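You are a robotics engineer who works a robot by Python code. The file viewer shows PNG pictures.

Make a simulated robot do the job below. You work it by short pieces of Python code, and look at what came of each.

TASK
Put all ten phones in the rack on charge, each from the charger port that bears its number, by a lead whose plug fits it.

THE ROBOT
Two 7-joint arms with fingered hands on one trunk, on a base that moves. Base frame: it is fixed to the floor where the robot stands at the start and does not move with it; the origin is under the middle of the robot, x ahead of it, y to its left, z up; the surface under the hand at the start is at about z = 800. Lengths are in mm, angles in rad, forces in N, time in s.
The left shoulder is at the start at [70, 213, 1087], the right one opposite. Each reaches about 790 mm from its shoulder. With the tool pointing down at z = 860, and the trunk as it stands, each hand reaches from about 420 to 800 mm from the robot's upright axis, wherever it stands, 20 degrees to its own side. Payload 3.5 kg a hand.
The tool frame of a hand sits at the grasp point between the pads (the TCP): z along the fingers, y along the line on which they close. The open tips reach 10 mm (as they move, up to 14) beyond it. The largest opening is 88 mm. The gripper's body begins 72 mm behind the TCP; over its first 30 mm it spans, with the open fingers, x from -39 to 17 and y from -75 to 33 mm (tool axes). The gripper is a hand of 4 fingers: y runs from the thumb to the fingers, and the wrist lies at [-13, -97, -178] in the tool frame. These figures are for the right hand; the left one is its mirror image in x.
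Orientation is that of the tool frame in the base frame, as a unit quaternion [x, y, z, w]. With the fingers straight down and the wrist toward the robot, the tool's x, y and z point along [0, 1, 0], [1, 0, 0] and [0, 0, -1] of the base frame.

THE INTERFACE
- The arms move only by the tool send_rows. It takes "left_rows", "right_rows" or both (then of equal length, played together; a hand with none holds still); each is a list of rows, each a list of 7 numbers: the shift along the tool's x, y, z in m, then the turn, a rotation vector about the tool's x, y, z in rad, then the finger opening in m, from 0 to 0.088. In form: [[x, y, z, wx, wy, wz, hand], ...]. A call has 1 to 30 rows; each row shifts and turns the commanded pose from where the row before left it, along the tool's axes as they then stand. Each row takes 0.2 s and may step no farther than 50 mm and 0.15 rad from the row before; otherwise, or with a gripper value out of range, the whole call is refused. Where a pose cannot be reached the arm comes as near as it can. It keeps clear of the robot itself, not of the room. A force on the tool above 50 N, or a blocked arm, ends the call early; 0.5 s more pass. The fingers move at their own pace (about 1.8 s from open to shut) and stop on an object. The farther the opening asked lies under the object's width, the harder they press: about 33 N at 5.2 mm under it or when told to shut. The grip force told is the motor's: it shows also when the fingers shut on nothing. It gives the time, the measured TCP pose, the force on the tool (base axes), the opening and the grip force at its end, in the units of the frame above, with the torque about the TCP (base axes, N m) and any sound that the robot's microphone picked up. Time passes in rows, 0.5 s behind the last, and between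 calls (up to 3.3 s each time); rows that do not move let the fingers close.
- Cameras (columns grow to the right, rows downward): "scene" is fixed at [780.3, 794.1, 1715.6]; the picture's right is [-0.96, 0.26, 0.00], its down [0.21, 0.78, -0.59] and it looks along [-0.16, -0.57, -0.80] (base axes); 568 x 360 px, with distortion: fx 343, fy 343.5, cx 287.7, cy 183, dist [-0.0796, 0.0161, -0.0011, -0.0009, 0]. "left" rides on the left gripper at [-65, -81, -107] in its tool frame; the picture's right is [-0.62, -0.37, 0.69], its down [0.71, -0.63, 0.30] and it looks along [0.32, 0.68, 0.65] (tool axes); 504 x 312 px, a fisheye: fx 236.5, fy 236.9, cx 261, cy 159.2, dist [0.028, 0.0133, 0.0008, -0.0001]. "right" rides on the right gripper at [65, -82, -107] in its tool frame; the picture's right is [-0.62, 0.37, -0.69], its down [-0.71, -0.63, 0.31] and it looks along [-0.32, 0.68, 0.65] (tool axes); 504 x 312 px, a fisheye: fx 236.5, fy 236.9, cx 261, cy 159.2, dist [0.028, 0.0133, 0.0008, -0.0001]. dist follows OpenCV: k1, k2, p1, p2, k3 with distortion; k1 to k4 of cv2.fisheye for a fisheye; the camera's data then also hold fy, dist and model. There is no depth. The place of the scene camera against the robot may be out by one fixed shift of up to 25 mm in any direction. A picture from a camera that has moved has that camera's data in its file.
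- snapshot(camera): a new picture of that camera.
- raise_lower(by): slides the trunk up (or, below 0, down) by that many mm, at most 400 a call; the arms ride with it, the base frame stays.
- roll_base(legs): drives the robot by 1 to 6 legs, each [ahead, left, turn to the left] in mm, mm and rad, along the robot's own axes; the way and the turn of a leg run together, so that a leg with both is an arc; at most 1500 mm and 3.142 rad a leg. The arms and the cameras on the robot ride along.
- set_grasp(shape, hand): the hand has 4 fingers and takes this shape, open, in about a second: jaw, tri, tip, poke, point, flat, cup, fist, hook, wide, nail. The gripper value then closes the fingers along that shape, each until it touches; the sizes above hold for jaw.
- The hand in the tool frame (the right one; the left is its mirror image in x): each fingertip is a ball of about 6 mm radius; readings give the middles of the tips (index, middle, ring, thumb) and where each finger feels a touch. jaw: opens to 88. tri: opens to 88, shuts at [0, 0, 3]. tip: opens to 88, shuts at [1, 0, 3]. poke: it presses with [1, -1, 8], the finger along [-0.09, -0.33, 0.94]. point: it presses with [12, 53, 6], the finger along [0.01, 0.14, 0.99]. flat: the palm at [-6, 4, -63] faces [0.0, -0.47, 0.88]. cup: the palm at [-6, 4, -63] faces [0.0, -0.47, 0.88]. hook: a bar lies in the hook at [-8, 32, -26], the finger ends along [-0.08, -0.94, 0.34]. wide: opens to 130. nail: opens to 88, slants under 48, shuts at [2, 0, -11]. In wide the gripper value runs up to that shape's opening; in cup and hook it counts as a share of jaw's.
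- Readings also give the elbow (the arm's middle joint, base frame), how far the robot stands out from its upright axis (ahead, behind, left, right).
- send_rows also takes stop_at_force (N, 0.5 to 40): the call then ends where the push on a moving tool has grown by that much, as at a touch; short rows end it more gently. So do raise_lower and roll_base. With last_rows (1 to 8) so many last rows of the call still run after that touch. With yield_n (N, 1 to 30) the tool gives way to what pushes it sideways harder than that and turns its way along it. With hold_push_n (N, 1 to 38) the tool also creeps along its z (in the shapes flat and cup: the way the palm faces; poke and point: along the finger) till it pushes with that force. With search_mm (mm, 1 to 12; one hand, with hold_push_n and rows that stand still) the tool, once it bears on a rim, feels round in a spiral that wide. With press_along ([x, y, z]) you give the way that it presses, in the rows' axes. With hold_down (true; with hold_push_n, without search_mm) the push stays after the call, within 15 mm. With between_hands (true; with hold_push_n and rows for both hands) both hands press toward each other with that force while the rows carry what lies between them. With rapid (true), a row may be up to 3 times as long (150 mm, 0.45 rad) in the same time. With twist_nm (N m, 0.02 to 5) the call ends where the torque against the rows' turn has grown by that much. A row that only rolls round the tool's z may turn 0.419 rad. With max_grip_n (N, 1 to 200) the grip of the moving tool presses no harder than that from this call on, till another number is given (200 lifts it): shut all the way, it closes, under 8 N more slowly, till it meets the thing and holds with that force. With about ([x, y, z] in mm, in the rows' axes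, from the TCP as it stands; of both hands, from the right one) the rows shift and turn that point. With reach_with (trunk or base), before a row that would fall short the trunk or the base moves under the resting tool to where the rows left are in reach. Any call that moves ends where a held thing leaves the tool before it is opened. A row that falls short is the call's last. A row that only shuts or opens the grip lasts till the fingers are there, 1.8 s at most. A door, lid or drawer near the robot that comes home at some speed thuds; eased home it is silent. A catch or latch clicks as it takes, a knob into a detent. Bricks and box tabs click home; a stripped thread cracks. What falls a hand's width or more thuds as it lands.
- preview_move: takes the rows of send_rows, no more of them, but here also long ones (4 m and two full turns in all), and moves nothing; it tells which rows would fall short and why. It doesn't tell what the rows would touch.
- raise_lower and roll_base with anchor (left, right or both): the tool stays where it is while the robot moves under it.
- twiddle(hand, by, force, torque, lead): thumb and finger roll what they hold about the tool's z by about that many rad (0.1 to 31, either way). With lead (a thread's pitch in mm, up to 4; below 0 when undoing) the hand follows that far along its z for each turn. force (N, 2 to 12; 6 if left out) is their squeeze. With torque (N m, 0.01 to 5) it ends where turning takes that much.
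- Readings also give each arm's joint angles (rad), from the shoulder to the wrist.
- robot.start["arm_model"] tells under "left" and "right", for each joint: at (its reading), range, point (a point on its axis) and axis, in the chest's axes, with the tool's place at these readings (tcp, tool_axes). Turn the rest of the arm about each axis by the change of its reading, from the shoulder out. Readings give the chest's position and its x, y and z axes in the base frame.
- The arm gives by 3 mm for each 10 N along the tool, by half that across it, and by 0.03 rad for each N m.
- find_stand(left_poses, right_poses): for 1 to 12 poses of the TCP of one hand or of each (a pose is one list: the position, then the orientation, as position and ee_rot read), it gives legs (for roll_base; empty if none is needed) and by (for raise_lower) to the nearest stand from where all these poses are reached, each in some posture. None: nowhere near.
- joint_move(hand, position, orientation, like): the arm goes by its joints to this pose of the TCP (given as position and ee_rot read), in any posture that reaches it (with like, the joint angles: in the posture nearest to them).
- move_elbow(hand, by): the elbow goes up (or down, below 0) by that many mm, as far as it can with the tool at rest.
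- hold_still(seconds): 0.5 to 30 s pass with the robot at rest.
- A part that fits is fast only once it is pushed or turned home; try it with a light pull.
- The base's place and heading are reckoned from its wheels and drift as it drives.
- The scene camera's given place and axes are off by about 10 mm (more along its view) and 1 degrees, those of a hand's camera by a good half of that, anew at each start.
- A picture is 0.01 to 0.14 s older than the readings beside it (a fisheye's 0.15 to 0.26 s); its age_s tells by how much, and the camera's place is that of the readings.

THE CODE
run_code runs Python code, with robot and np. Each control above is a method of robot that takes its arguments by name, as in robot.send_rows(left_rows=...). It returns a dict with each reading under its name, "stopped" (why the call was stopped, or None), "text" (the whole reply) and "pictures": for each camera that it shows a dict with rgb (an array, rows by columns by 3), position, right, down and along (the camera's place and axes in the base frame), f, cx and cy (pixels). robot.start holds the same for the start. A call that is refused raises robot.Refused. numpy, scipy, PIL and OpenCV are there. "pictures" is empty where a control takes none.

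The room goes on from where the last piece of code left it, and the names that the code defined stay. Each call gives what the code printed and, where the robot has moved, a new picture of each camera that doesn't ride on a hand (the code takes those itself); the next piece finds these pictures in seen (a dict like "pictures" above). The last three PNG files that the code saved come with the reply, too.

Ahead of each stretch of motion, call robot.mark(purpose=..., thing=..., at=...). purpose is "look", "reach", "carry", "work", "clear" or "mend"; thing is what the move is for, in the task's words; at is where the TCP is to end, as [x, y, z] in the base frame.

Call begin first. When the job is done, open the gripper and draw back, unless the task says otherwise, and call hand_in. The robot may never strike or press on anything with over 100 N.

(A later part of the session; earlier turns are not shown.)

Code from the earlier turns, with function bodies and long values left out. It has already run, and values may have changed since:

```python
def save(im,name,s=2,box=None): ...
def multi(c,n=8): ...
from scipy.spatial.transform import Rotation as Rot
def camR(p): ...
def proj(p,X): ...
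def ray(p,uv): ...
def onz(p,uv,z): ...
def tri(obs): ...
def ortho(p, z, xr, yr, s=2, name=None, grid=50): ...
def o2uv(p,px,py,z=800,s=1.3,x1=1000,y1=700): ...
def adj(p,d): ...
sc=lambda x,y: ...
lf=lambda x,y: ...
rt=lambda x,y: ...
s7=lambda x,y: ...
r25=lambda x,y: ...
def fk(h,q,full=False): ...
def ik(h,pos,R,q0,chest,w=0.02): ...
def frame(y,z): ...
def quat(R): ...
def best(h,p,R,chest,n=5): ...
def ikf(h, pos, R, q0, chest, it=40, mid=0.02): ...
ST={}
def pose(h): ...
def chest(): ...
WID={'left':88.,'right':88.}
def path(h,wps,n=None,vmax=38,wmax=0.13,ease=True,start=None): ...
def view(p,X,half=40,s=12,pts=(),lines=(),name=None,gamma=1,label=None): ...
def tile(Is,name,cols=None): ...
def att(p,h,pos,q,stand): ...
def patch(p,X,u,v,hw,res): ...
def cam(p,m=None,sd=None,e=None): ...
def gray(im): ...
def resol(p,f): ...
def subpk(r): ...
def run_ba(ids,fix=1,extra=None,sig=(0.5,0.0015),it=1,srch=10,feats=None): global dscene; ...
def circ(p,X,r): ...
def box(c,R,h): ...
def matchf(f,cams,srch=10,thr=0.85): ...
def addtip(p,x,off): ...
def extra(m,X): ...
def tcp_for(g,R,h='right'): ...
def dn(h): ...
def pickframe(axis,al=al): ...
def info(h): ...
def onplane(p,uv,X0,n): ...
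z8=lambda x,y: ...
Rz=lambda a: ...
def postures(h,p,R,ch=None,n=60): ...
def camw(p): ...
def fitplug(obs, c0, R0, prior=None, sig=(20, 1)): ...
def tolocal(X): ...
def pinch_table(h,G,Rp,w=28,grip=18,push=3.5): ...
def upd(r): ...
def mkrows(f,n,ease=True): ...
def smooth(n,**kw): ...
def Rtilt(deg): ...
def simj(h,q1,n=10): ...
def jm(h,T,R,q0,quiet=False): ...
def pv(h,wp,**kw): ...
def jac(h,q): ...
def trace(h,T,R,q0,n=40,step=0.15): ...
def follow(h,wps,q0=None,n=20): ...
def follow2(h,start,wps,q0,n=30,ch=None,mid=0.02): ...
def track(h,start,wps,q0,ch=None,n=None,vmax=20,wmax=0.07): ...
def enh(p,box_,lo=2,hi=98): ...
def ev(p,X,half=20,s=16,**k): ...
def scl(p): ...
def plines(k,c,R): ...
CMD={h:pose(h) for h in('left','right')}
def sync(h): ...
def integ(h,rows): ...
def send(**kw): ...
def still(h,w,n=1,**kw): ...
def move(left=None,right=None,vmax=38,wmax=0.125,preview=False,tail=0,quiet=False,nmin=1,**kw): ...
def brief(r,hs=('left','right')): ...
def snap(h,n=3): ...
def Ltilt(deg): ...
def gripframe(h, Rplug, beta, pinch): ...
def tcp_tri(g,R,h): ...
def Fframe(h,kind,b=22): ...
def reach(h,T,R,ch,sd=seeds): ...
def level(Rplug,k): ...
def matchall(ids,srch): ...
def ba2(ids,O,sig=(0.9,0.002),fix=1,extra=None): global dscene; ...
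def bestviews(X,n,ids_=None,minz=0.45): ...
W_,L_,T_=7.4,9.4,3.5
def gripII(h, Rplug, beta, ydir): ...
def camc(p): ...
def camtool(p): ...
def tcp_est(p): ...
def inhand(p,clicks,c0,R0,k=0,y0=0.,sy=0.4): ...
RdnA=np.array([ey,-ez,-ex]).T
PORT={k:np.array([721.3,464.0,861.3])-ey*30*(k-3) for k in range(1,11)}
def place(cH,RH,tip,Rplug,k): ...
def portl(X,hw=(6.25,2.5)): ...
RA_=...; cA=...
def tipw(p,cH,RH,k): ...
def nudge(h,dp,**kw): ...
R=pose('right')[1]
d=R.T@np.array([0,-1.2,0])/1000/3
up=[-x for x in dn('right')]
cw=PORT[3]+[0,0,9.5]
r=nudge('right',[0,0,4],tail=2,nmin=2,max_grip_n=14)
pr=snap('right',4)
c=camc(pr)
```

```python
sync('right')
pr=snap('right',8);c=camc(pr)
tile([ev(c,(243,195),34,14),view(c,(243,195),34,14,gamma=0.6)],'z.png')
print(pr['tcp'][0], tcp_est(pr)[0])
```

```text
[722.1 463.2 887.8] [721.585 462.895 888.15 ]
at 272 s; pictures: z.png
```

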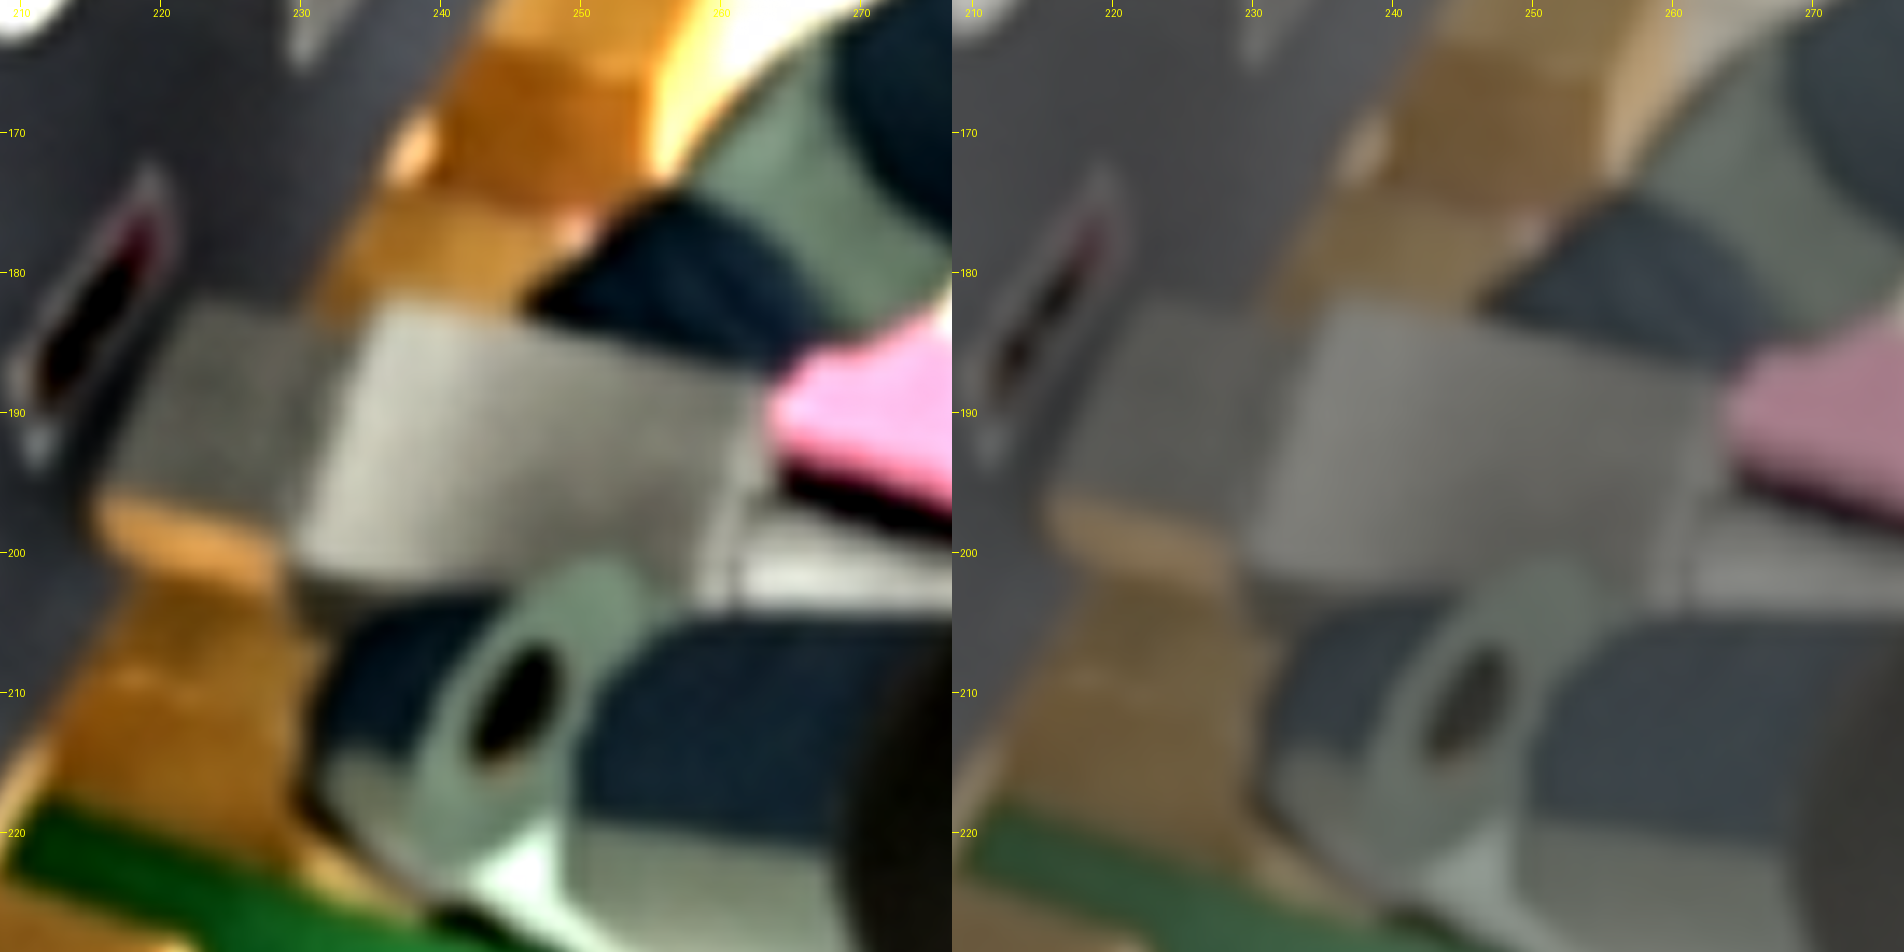

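```python
cl=[((W_,L_,T_),(236,182)),((-W_,L_,T_),(229.8,200.5)),((W_,-L_,T_),(262,187.3)),((6,18.5,2.25),(222.3,181.6)),((-6,18.5,2.25),(215.3,196)),((-6,18.5,-2.25),(215.8,200.3))]
q=camtool(pr)
t0=np.array(ST['right_touch'][0]);t1=np.array(ST['right_touch'][3])
cA,RA_=fitplug([(q,x,u) for x,u in cl],cA,RA_,prior=lambda c,R:np.r_[(c[1]+0.9)/0.5,R[[0,2],0]/0.3,(R[:,2]@((t0+t1)/2-c))/2],sig=(20,0.5))
print(cA,RA_)
tw,Rw=tipw(pr,cA,RA_,'A');print(tw-PORT[3],np.degrees(Rot.from_matrix(Rw@RdnA.T).as_rotvec()))
ev(q,(243,195),34,14,lines=plines('A',cA,RA_),name='z.png')
```

```text
res px [-0.8 -0.1 -0.8 -0.4  1.3  0.5 -0.9  0.1  0.6  0.2  0.5 -0.2]
[ 0.837 -0.364  3.363] [[ 0.163  0.715  0.679]
 [ 0.982 -0.183 -0.043]
 [ 0.094  0.674 -0.733]]
[ 0.806 -4.119  5.553] [-8.433  4.031  5.637]
at 272 s; pictures: z.png
```

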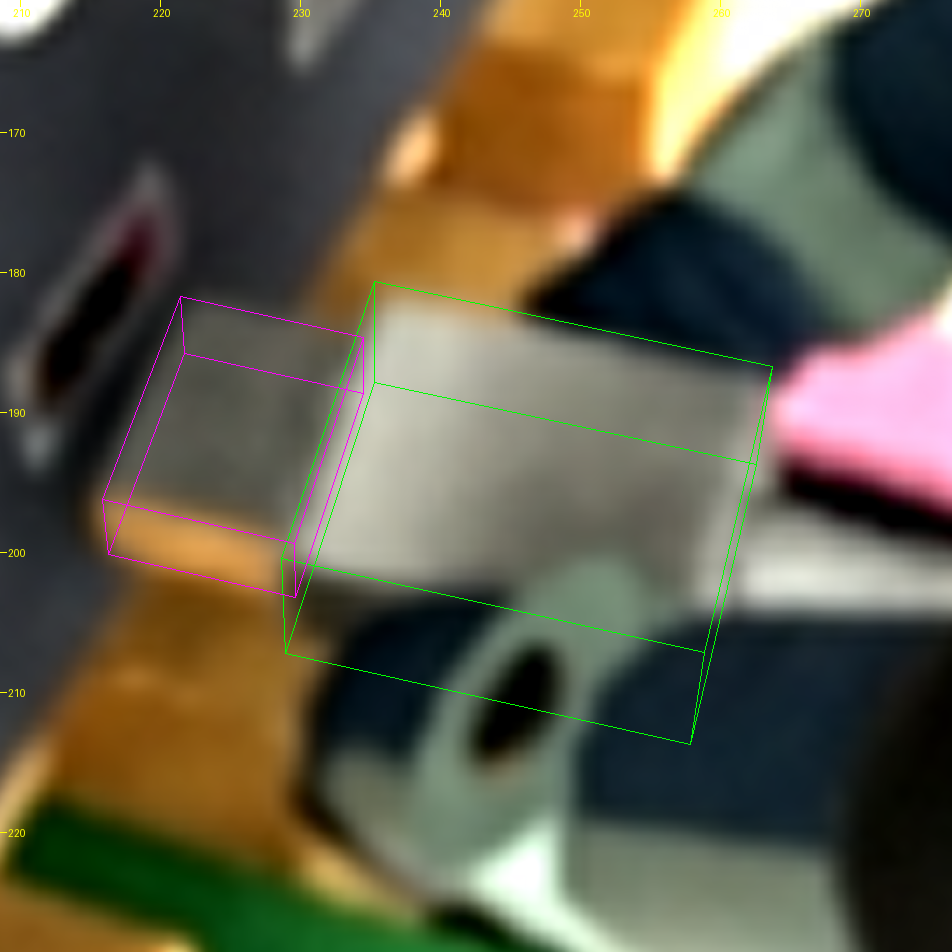

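```python
def align(h,p,cH,RH,k,tip,Rplug,**kw):
    # relative move that brings the held plug's tip to `tip` with orientation Rplug
    t,R=tcp_est(p);T,Rt=place(cH,RH,tip,Rplug,k);D=Rt@R.T
    c0,R0=CMD[h];return move(**{h:(c0+(T-t),D@R0,WID[h])},**kw)
robot.mark(purpose='mend',thing='USB-A plug of the white lead, back into port 3',at=[722,464,875])
align('right',pr,cA,RA_,'A',PORT[3]+[0,0,1.5],RdnA,nmin=4,tail=1)
pr=snap('right',8);c=camc(pr);tw,Rw=tipw(pr,cA,RA_,'A');print(tw-PORT[3],np.degrees(Rot.from_matrix(Rw@RdnA.T).as_rotvec()))
tile([ev(c,PORT[3]+[0,0,12],30,16,lines=[portl(PORT[3])]+plines('A',tw-Rw[:,1]*18.5,Rw)),view(c,PORT[3]+[0,0,12],30,16,gamma=0.55)],'z.png')
```

```text
t 272.8 stopped=None
 right p=[719.6, 464.3, 883.6] F=[-1.2, -0.3, 0.1] w=8.6 g=14.3 q=[ 1.8   0.06  0.57  1.54 -0.3   0.47 -1.89]
   touch [[1.0, 6.3, 3.4], None, None, [0.9, -9.6, 3.1]]
  err right [-0.3  0.  -0.3] [-0.2  0.1  0. ]
[-0.007  0.68   0.642] [-0.187  0.081  0.018]
at 273 s; pictures: scene, z.png
```

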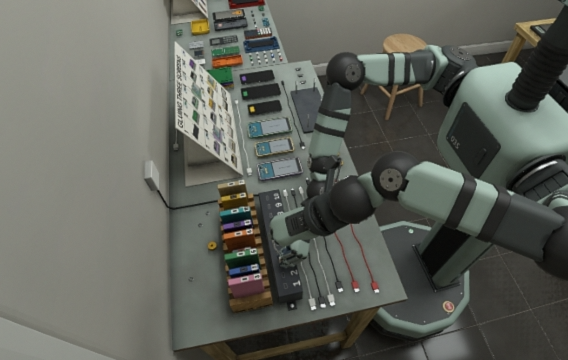

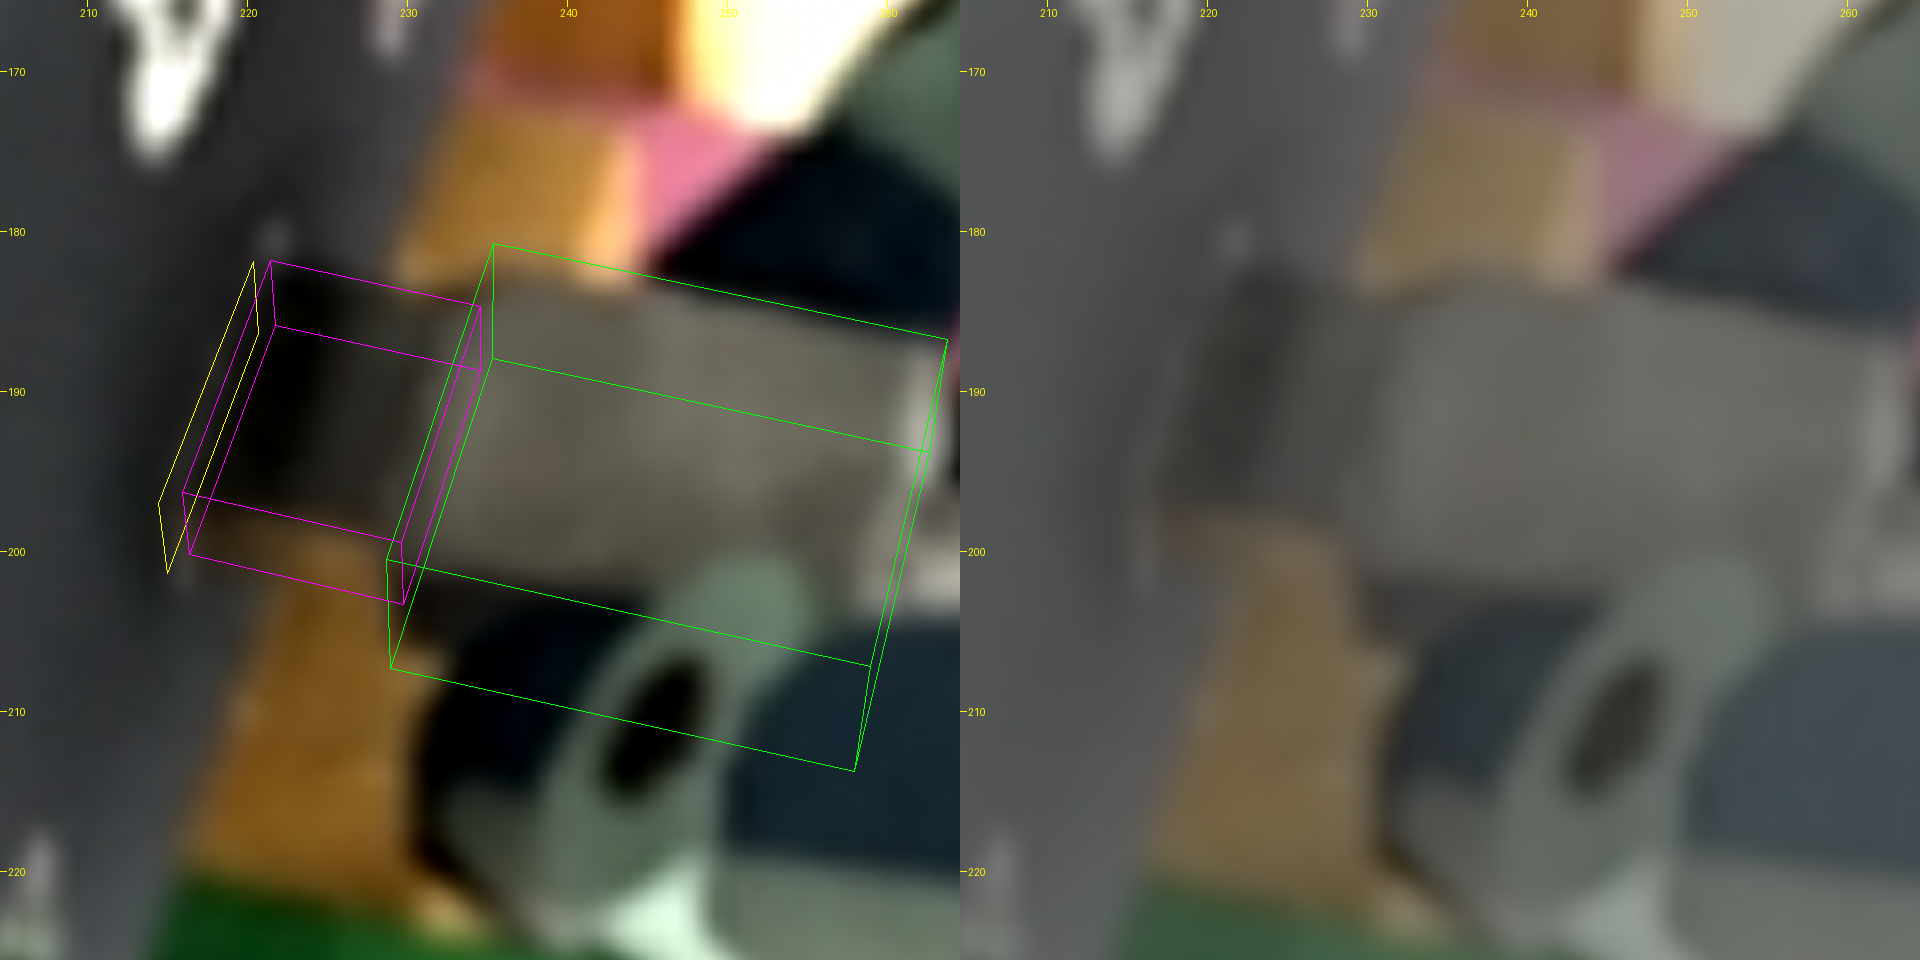

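```python
def heard(r): return [l for l in r['text'].split('\n') if 'heard' in l]
r=nudge('right',[0,-0.5,-6],stop_at_force=4,nmin=3)
pr=snap('right',4);c=camc(pr);tw,Rw=tipw(pr,cA,RA_,'A');print(tw-PORT[3])
tile([ev(c,PORT[3]+[0,0,12],30,12,lines=[portl(PORT[3])]+plines('A',tw-Rw[:,1]*18.5,Rw)),view(c,PORT[3]+[0,0,12],30,12,gamma=0.55)],'z.png')
```

```text
t 274.5 stopped=stopped in row 3 (right hand): the force on the tool changed by as much as was asked; the commanded pose now lies on the row's line, as far along as the tool got
 right p=[721.0, 465.6, 882.6] F=[0.8, 0.7, 3.0] w=7.6 g=14.1 q=[ 1.8   0.06  0.56  1.53 -0.31  0.47 -1.9 ]
   touch [[2.8, 8.1, 3.4], None, None, [-1.4, -7.1, 3.1]]
  err right [1.1 1.8 4.7] [ 0.  -0.1 -0.1]
[ 1.072  1.096 -0.713]
at 274 s; pictures: scene, z.png
```

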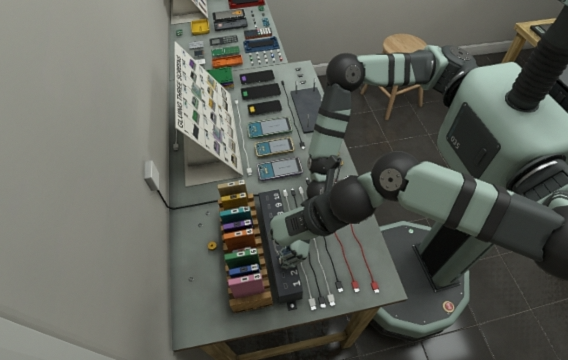

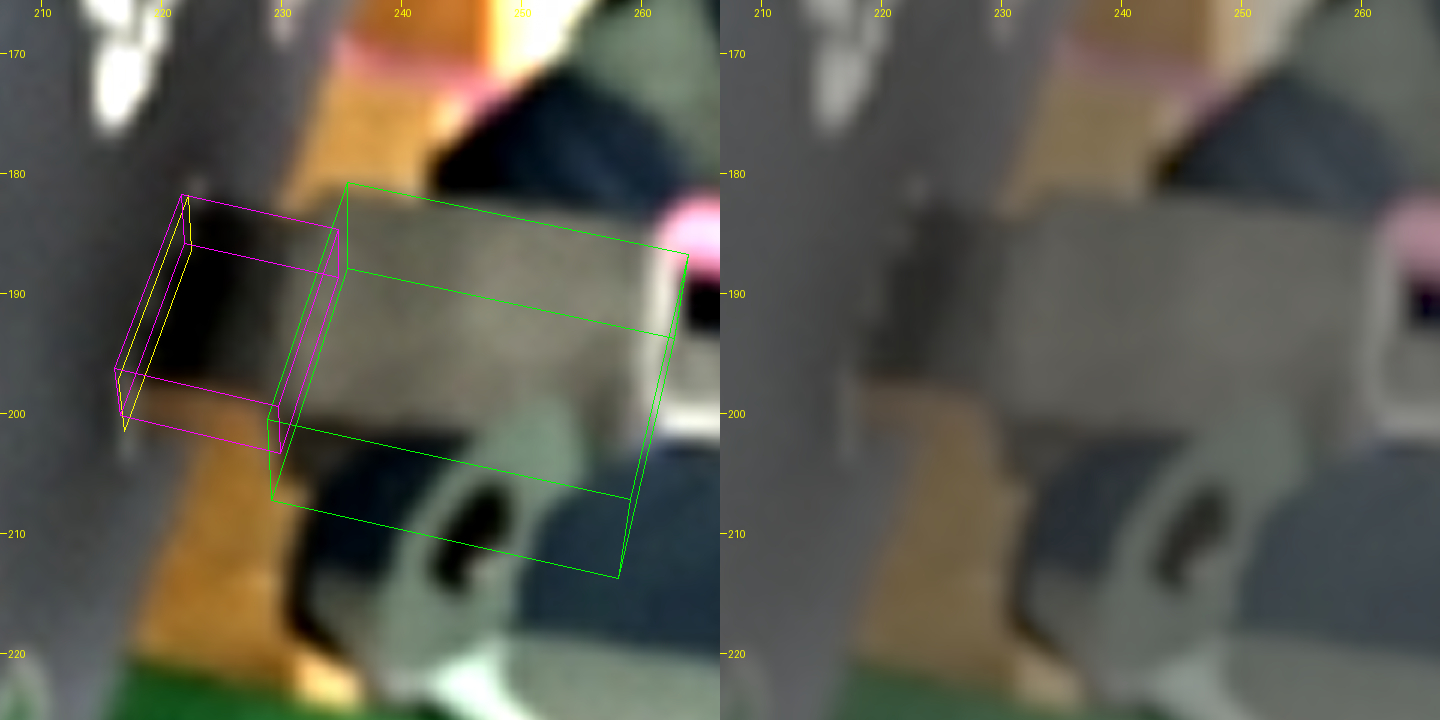

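```python
def pushrows(h,dp,n1,n2,F,w=None,**kw):
    R=pose(h)[1];d=R.T@np.array(dp,float)/1000/max(n1,1);w=(WID[h] if w is None else w)/1000
    r=send(**{h+'_rows':[list(map(float,d))+[0,0,0,w]]*n1+[[0]*6+[w]]*n2},hold_push_n=F,press_along=dn(h),**kw)
    brief(r,[h]);return r
r=pushrows('right',[0,-2.5,0],3,2,5)
pr=snap('right',4);c=camc(pr);tw,Rw=tipw(pr,cA,RA_,'A');print(tw-PORT[3])
cw=PORT[3]+[0,0,18.5-2]
tile([ev(c,PORT[3]+[0,0,12],30,12,lines=[portl(PORT[3])]+plines('A',cw,RdnA)),view(c,PORT[3]+[0,0,12],30,12,gamma=0.55)],'z.png')
```

```text
t 275.6 stopped=None
 right p=[720.9, 464.4, 881.6] F=[0.33, 2.45, 4.95] w=7.2 g=13.9 q=[ 1.79  0.06  0.56  1.53 -0.32  0.47 -1.9 ]
   touch [[3.0, 9.3, 4.2], None, None, [-0.8, -7.2, 2.8]]
[ 0.985  0.167 -1.297]
at 276 s; pictures: scene, z.png
```

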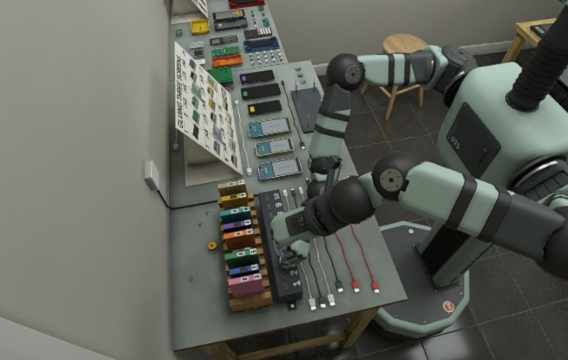

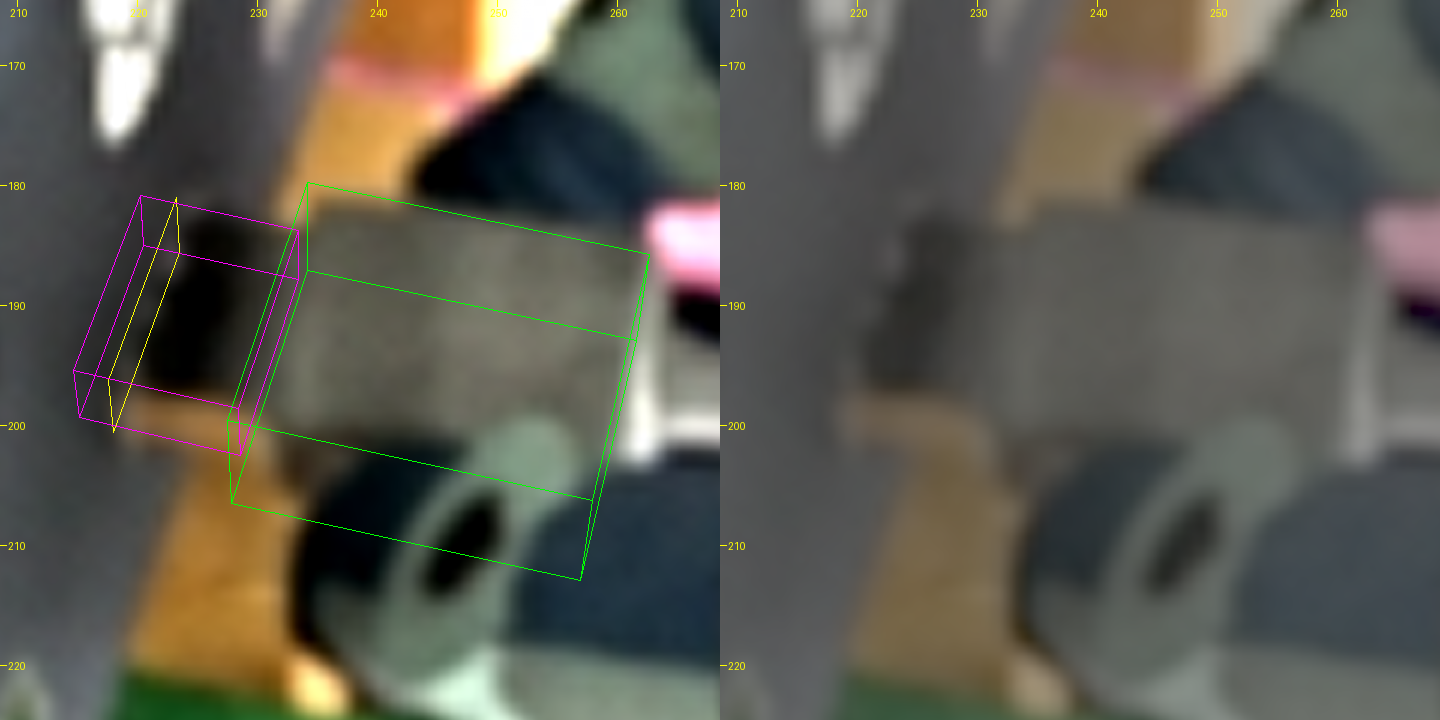

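```python
pr=snap('right',16);c=camc(pr)
I1=ev(c,(230,193),17,28);I2=ev(c,(252,193),17,28)
tile([I1,I2],'z.png')
t,R=tcp_est(pr);print(t,R, [t+R@np.array(ST['right_touch'][i])-PORT[3] for i in (0,3)],ST['right_fingertips'])
```

```text
[720.33  464.048 881.429] [[-0.67   0.08   0.738]
 [ 0.193  0.979  0.068]
 [-0.717  0.188 -0.671]] [array([ 0.867, 10.016, 16.907]), array([ 1.054, -6.963, 17.47 ])] [[3.1, 11.4, 3.9], [-7.0, -2.4, -49.0], [-21.1, -4.4, -55.3], [-1.7, -10.3, 1.6]]
at 276 s; pictures: z.png
```

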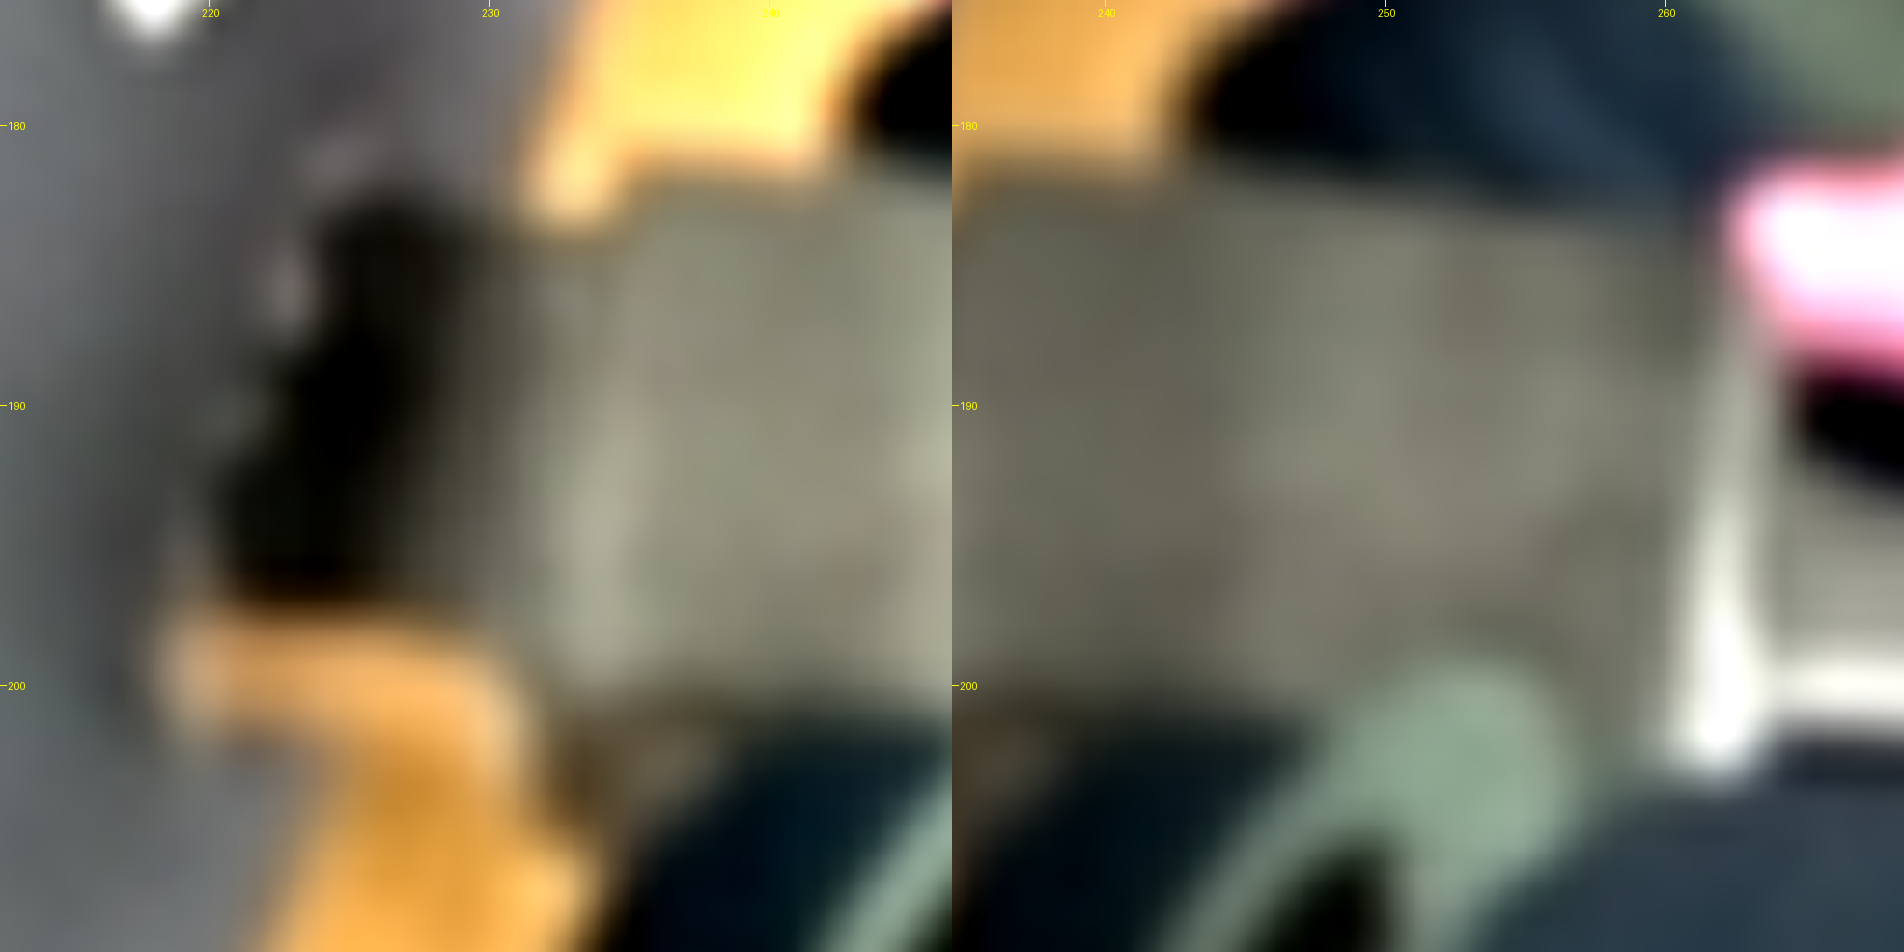

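```python
cl=[((W_,L_,T_),(235.2,181.6)),((-W_,L_,T_),(231.3,200)),((W_,-L_,T_),(262.5,183.8)),((6,18.5,2.25),(224,182.7)),((-6,18.5,2.25),(219,197.3)),((-6,18.5,-2.25),(219,201.8)),((-W_,-L_,T_),(260,203.5))]
t0,t1=[t+R@np.array(ST['right_touch'][i]) for i in (0,3)]
for sy in (0.5,3):
    cw,Rw=fitplug([(c,x,u) for x,u in cl],PORT[3]+[0,0,18],RdnA,prior=lambda c_,R_:np.r_[(R_[:,0]@((t0+t1)/2-c_))/sy],sig=(20,0.5))
    print(cw-PORT[3],cw+Rw[:,1]*18.5-PORT[3],np.degrees(Rot.from_matrix(Rw@RdnA.T).as_rotvec()))
ev(c,(240,193),30,16,lines=[portl(PORT[3]),portl(PORT[3],(7.5,3.8))]+plines('A',cw,Rw),name='z.png')
```

```text
res px [ 0.7 -0.1 -0.6  0.1  1.2  0.2 -1.1  0.3 -0.8  0.5  0.7 -0.4 -0.1 -0.2]
[ 1.841  2.459 17.831] [ 4.817  1.967 -0.421] [-1.766 -9.219  2.892]
res px [ 0.5 -0.  -0.1  0.1  0.5  0.4 -1.2  0.3 -0.4  0.4  0.9 -0.7 -0.2 -0.3]
[ 5.415  4.735 17.248] [ 7.648  3.826 -1.094] [-3.052 -6.841  3.795]
at 276 s; pictures: z.png
```

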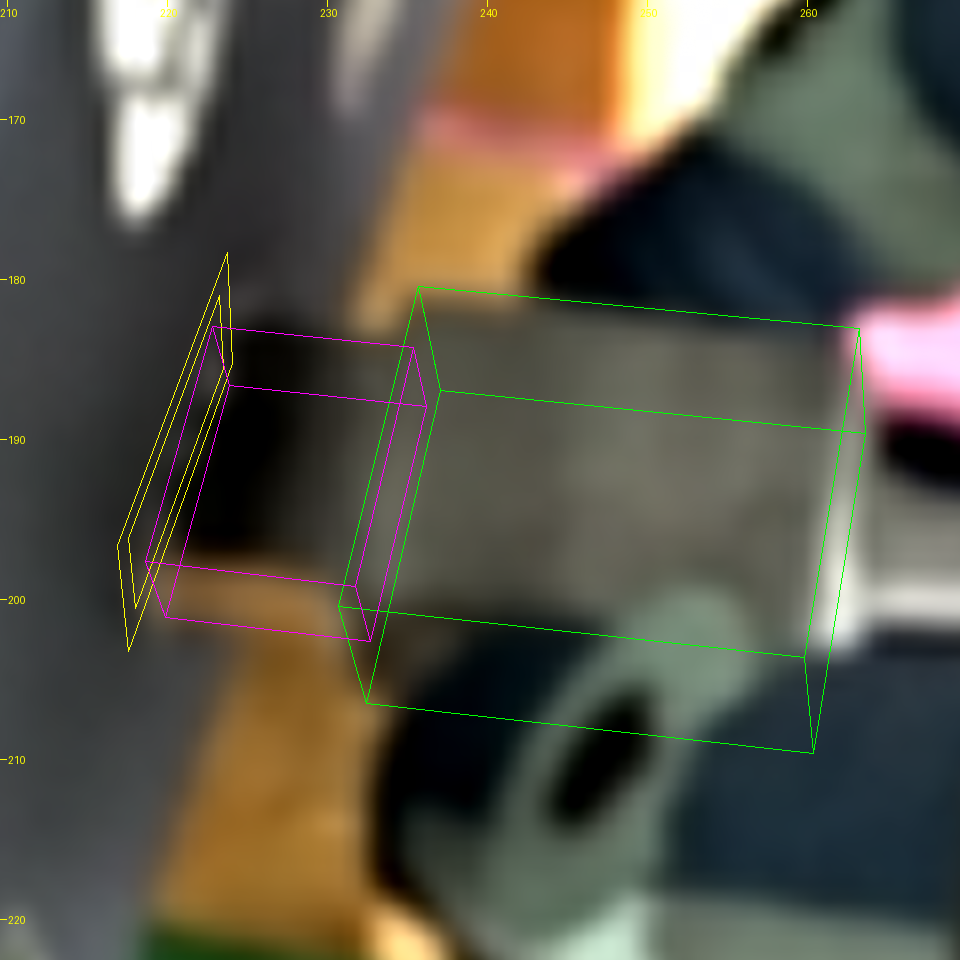

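```python
r=nudge('right',[0,3,6.5],nmin=3,tail=2);info('right')
pr=snap('right',16);c=camc(pr)
t,R=tcp_est(pr);print(t,[ (t+R@np.array(ST['right_fingertips'][i])-PORT[3]).round(1) for i in (0,3)])
I1=ev(c,(226,191),17,28,lines=[portl(PORT[3])]);I2=ev(c,(252,193),17,28)
tile([I1,I2],'z.png')
```

```text
t 276.7 stopped=None
 right p=[719.6, 464.9, 885.7] F=[0.05, 0.57, 0.08] w=7.1 g=14.4 q=[ 1.81  0.06  0.56  1.54 -0.3   0.47 -1.89]
   touch [[3.3, 8.8, 3.7], None, None, [-2.2, -6.8, 2.5]]
  err right [-1.3 -2.5 -2.4] [-0.4  0.2 -0. ]
  tips [[3.7, 10.9, 4.4], [-2.9, -9.0, 1.7]] mid [721.7 466.1 883.5] touch [[3.3, 8.8, 3.7], None, None, [-2.2, -6.8, 2.5]]
[720.3   464.849 885.321] [array([ 0.6, 12.5, 20.4]), array([ 1.5, -8.4, 23.3])]
at 285 s; pictures: scene, z.png
```

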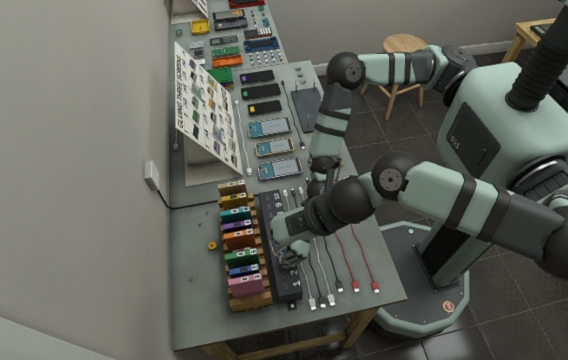

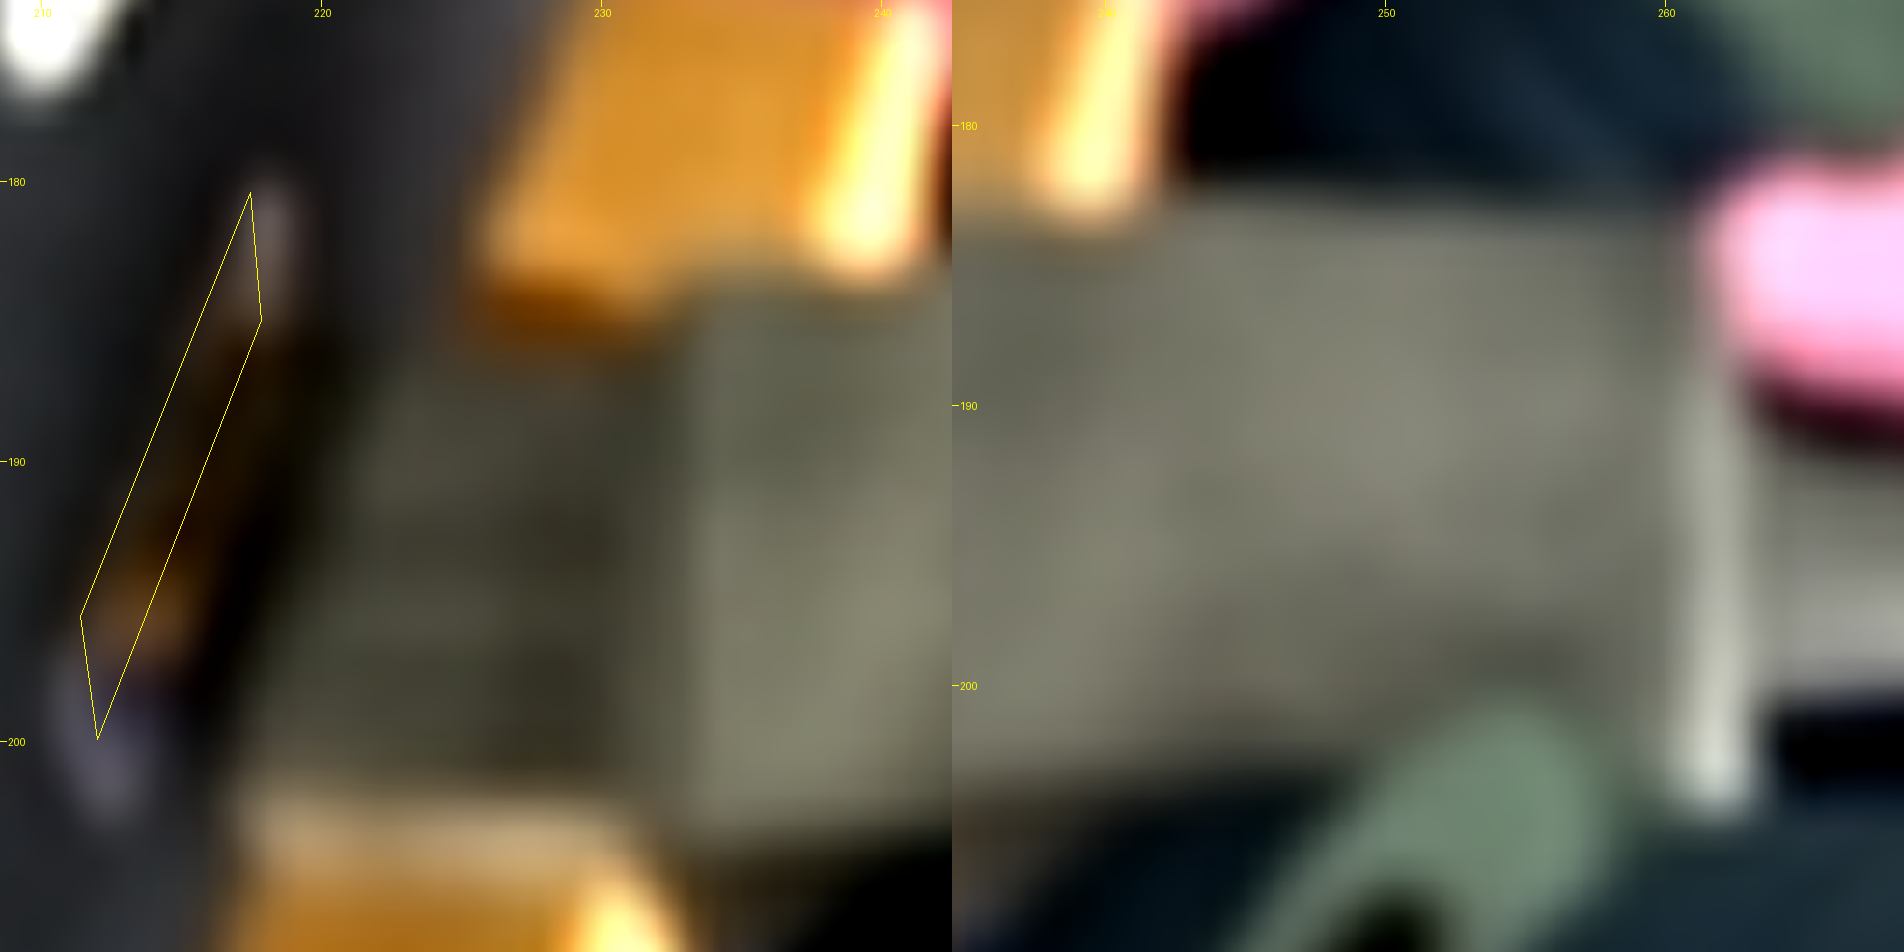

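```python
pr=snap('right',3);c=camc(pr)
print({k:ST[k] for k in ['t','right_fingertips','right_width'] })
tile([ev(c,(243,195),34,14),view(c,(243,195),34,14,gamma=0.6)],'z.png')
pl=snap('left',2);save(pl,'l.png',3)
```

```text
{'t': 276.7, 'right_fingertips': [[3.7, 10.9, 4.4], [-7.0, -2.4, -49.0], [-21.1, -4.4, -55.3], [-2.9, -9.0, 1.7]], 'right_width': 7.1}
at 292 s; pictures: z.png, l.png
```

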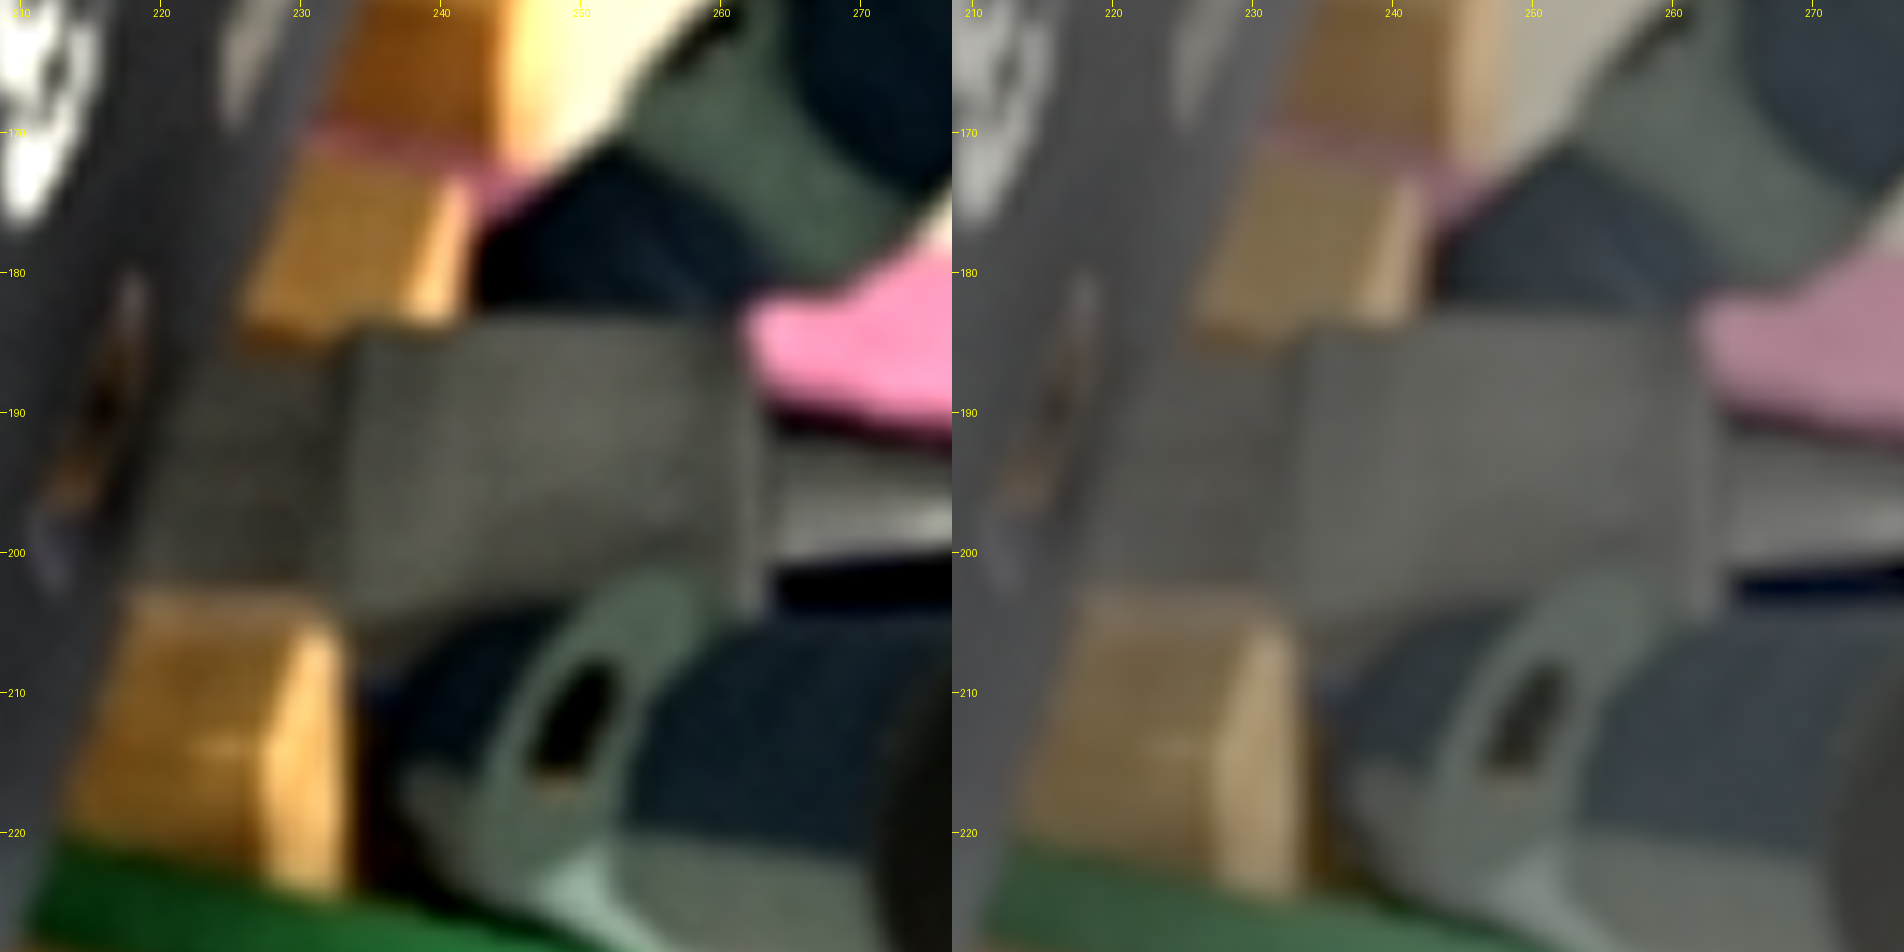

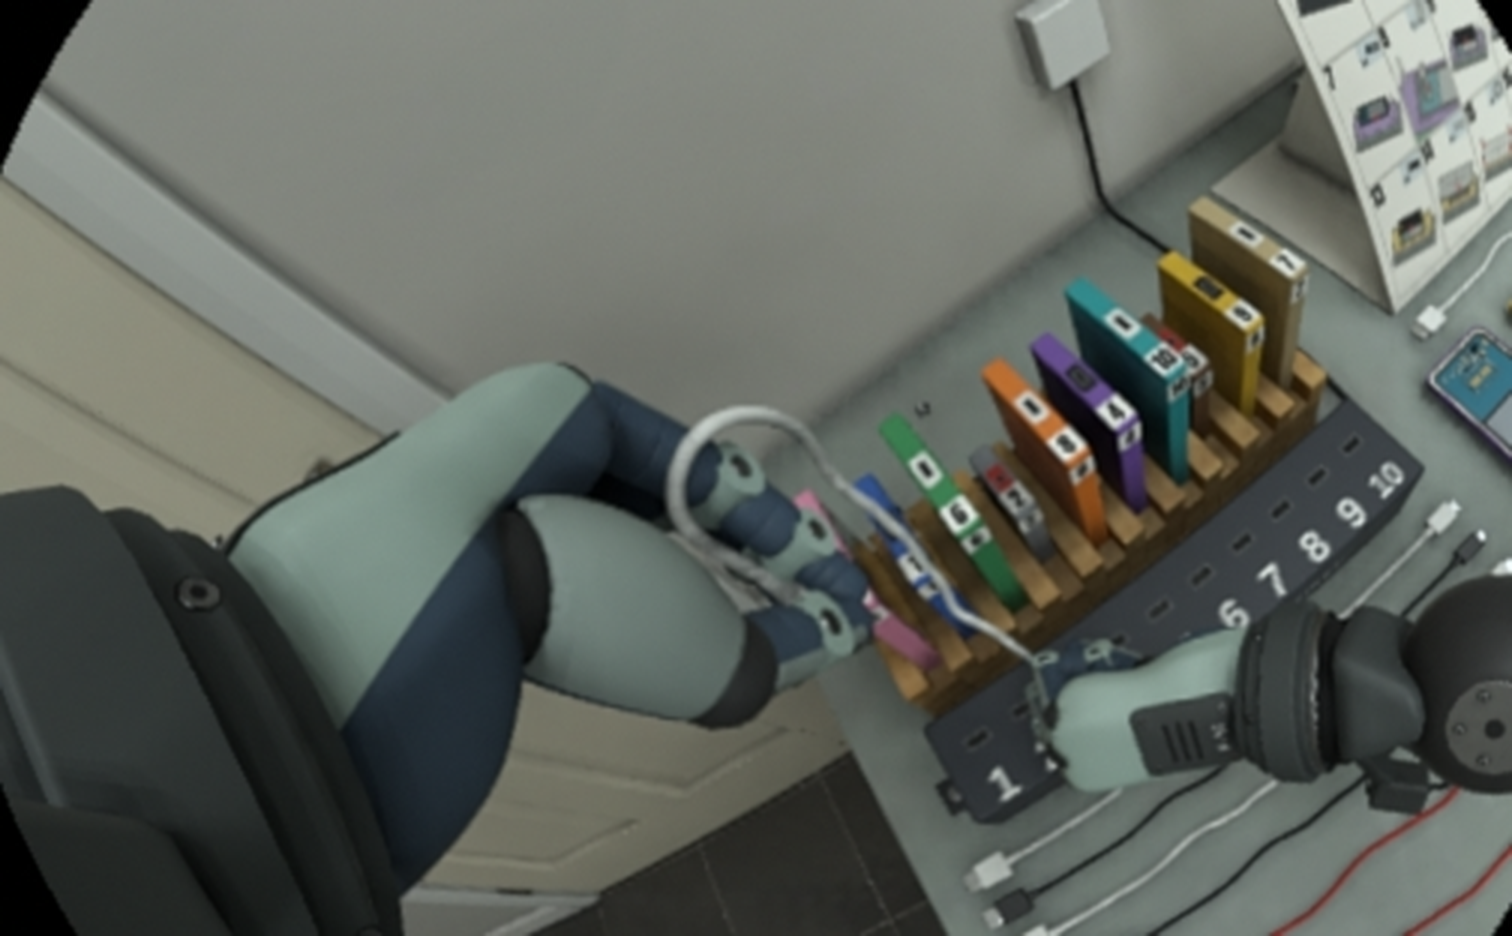

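```python
r=still('right',0,3,max_grip_n=7);brief(r,['right']);info('right')
pr=snap('right',3);c=camc(pr)
tile([ev(c,(243,195),34,14),view(c,(243,195),34,14,gamma=0.6)],'z.png')
```

```text
t 294.5 stopped=None
 right p=[719.9, 465.2, 885.7] F=[0.08, -0.04, 0.1] w=7.6 g=7.2 q=[ 1.81  0.06  0.56  1.54 -0.3   0.47 -1.89]
   touch [[0.3, 8.0, 4.4], None, None, [-2.4, -8.0, 2.2]]
  tips [[-0.2, 10.7, 3.7], [-1.5, -11.5, 3.2]] mid [723.  464.9 883.9] touch [[0.3, 8.0, 4.4], None, None, [-2.4, -8.0, 2.2]]
at 294 s; pictures: scene, z.png
```

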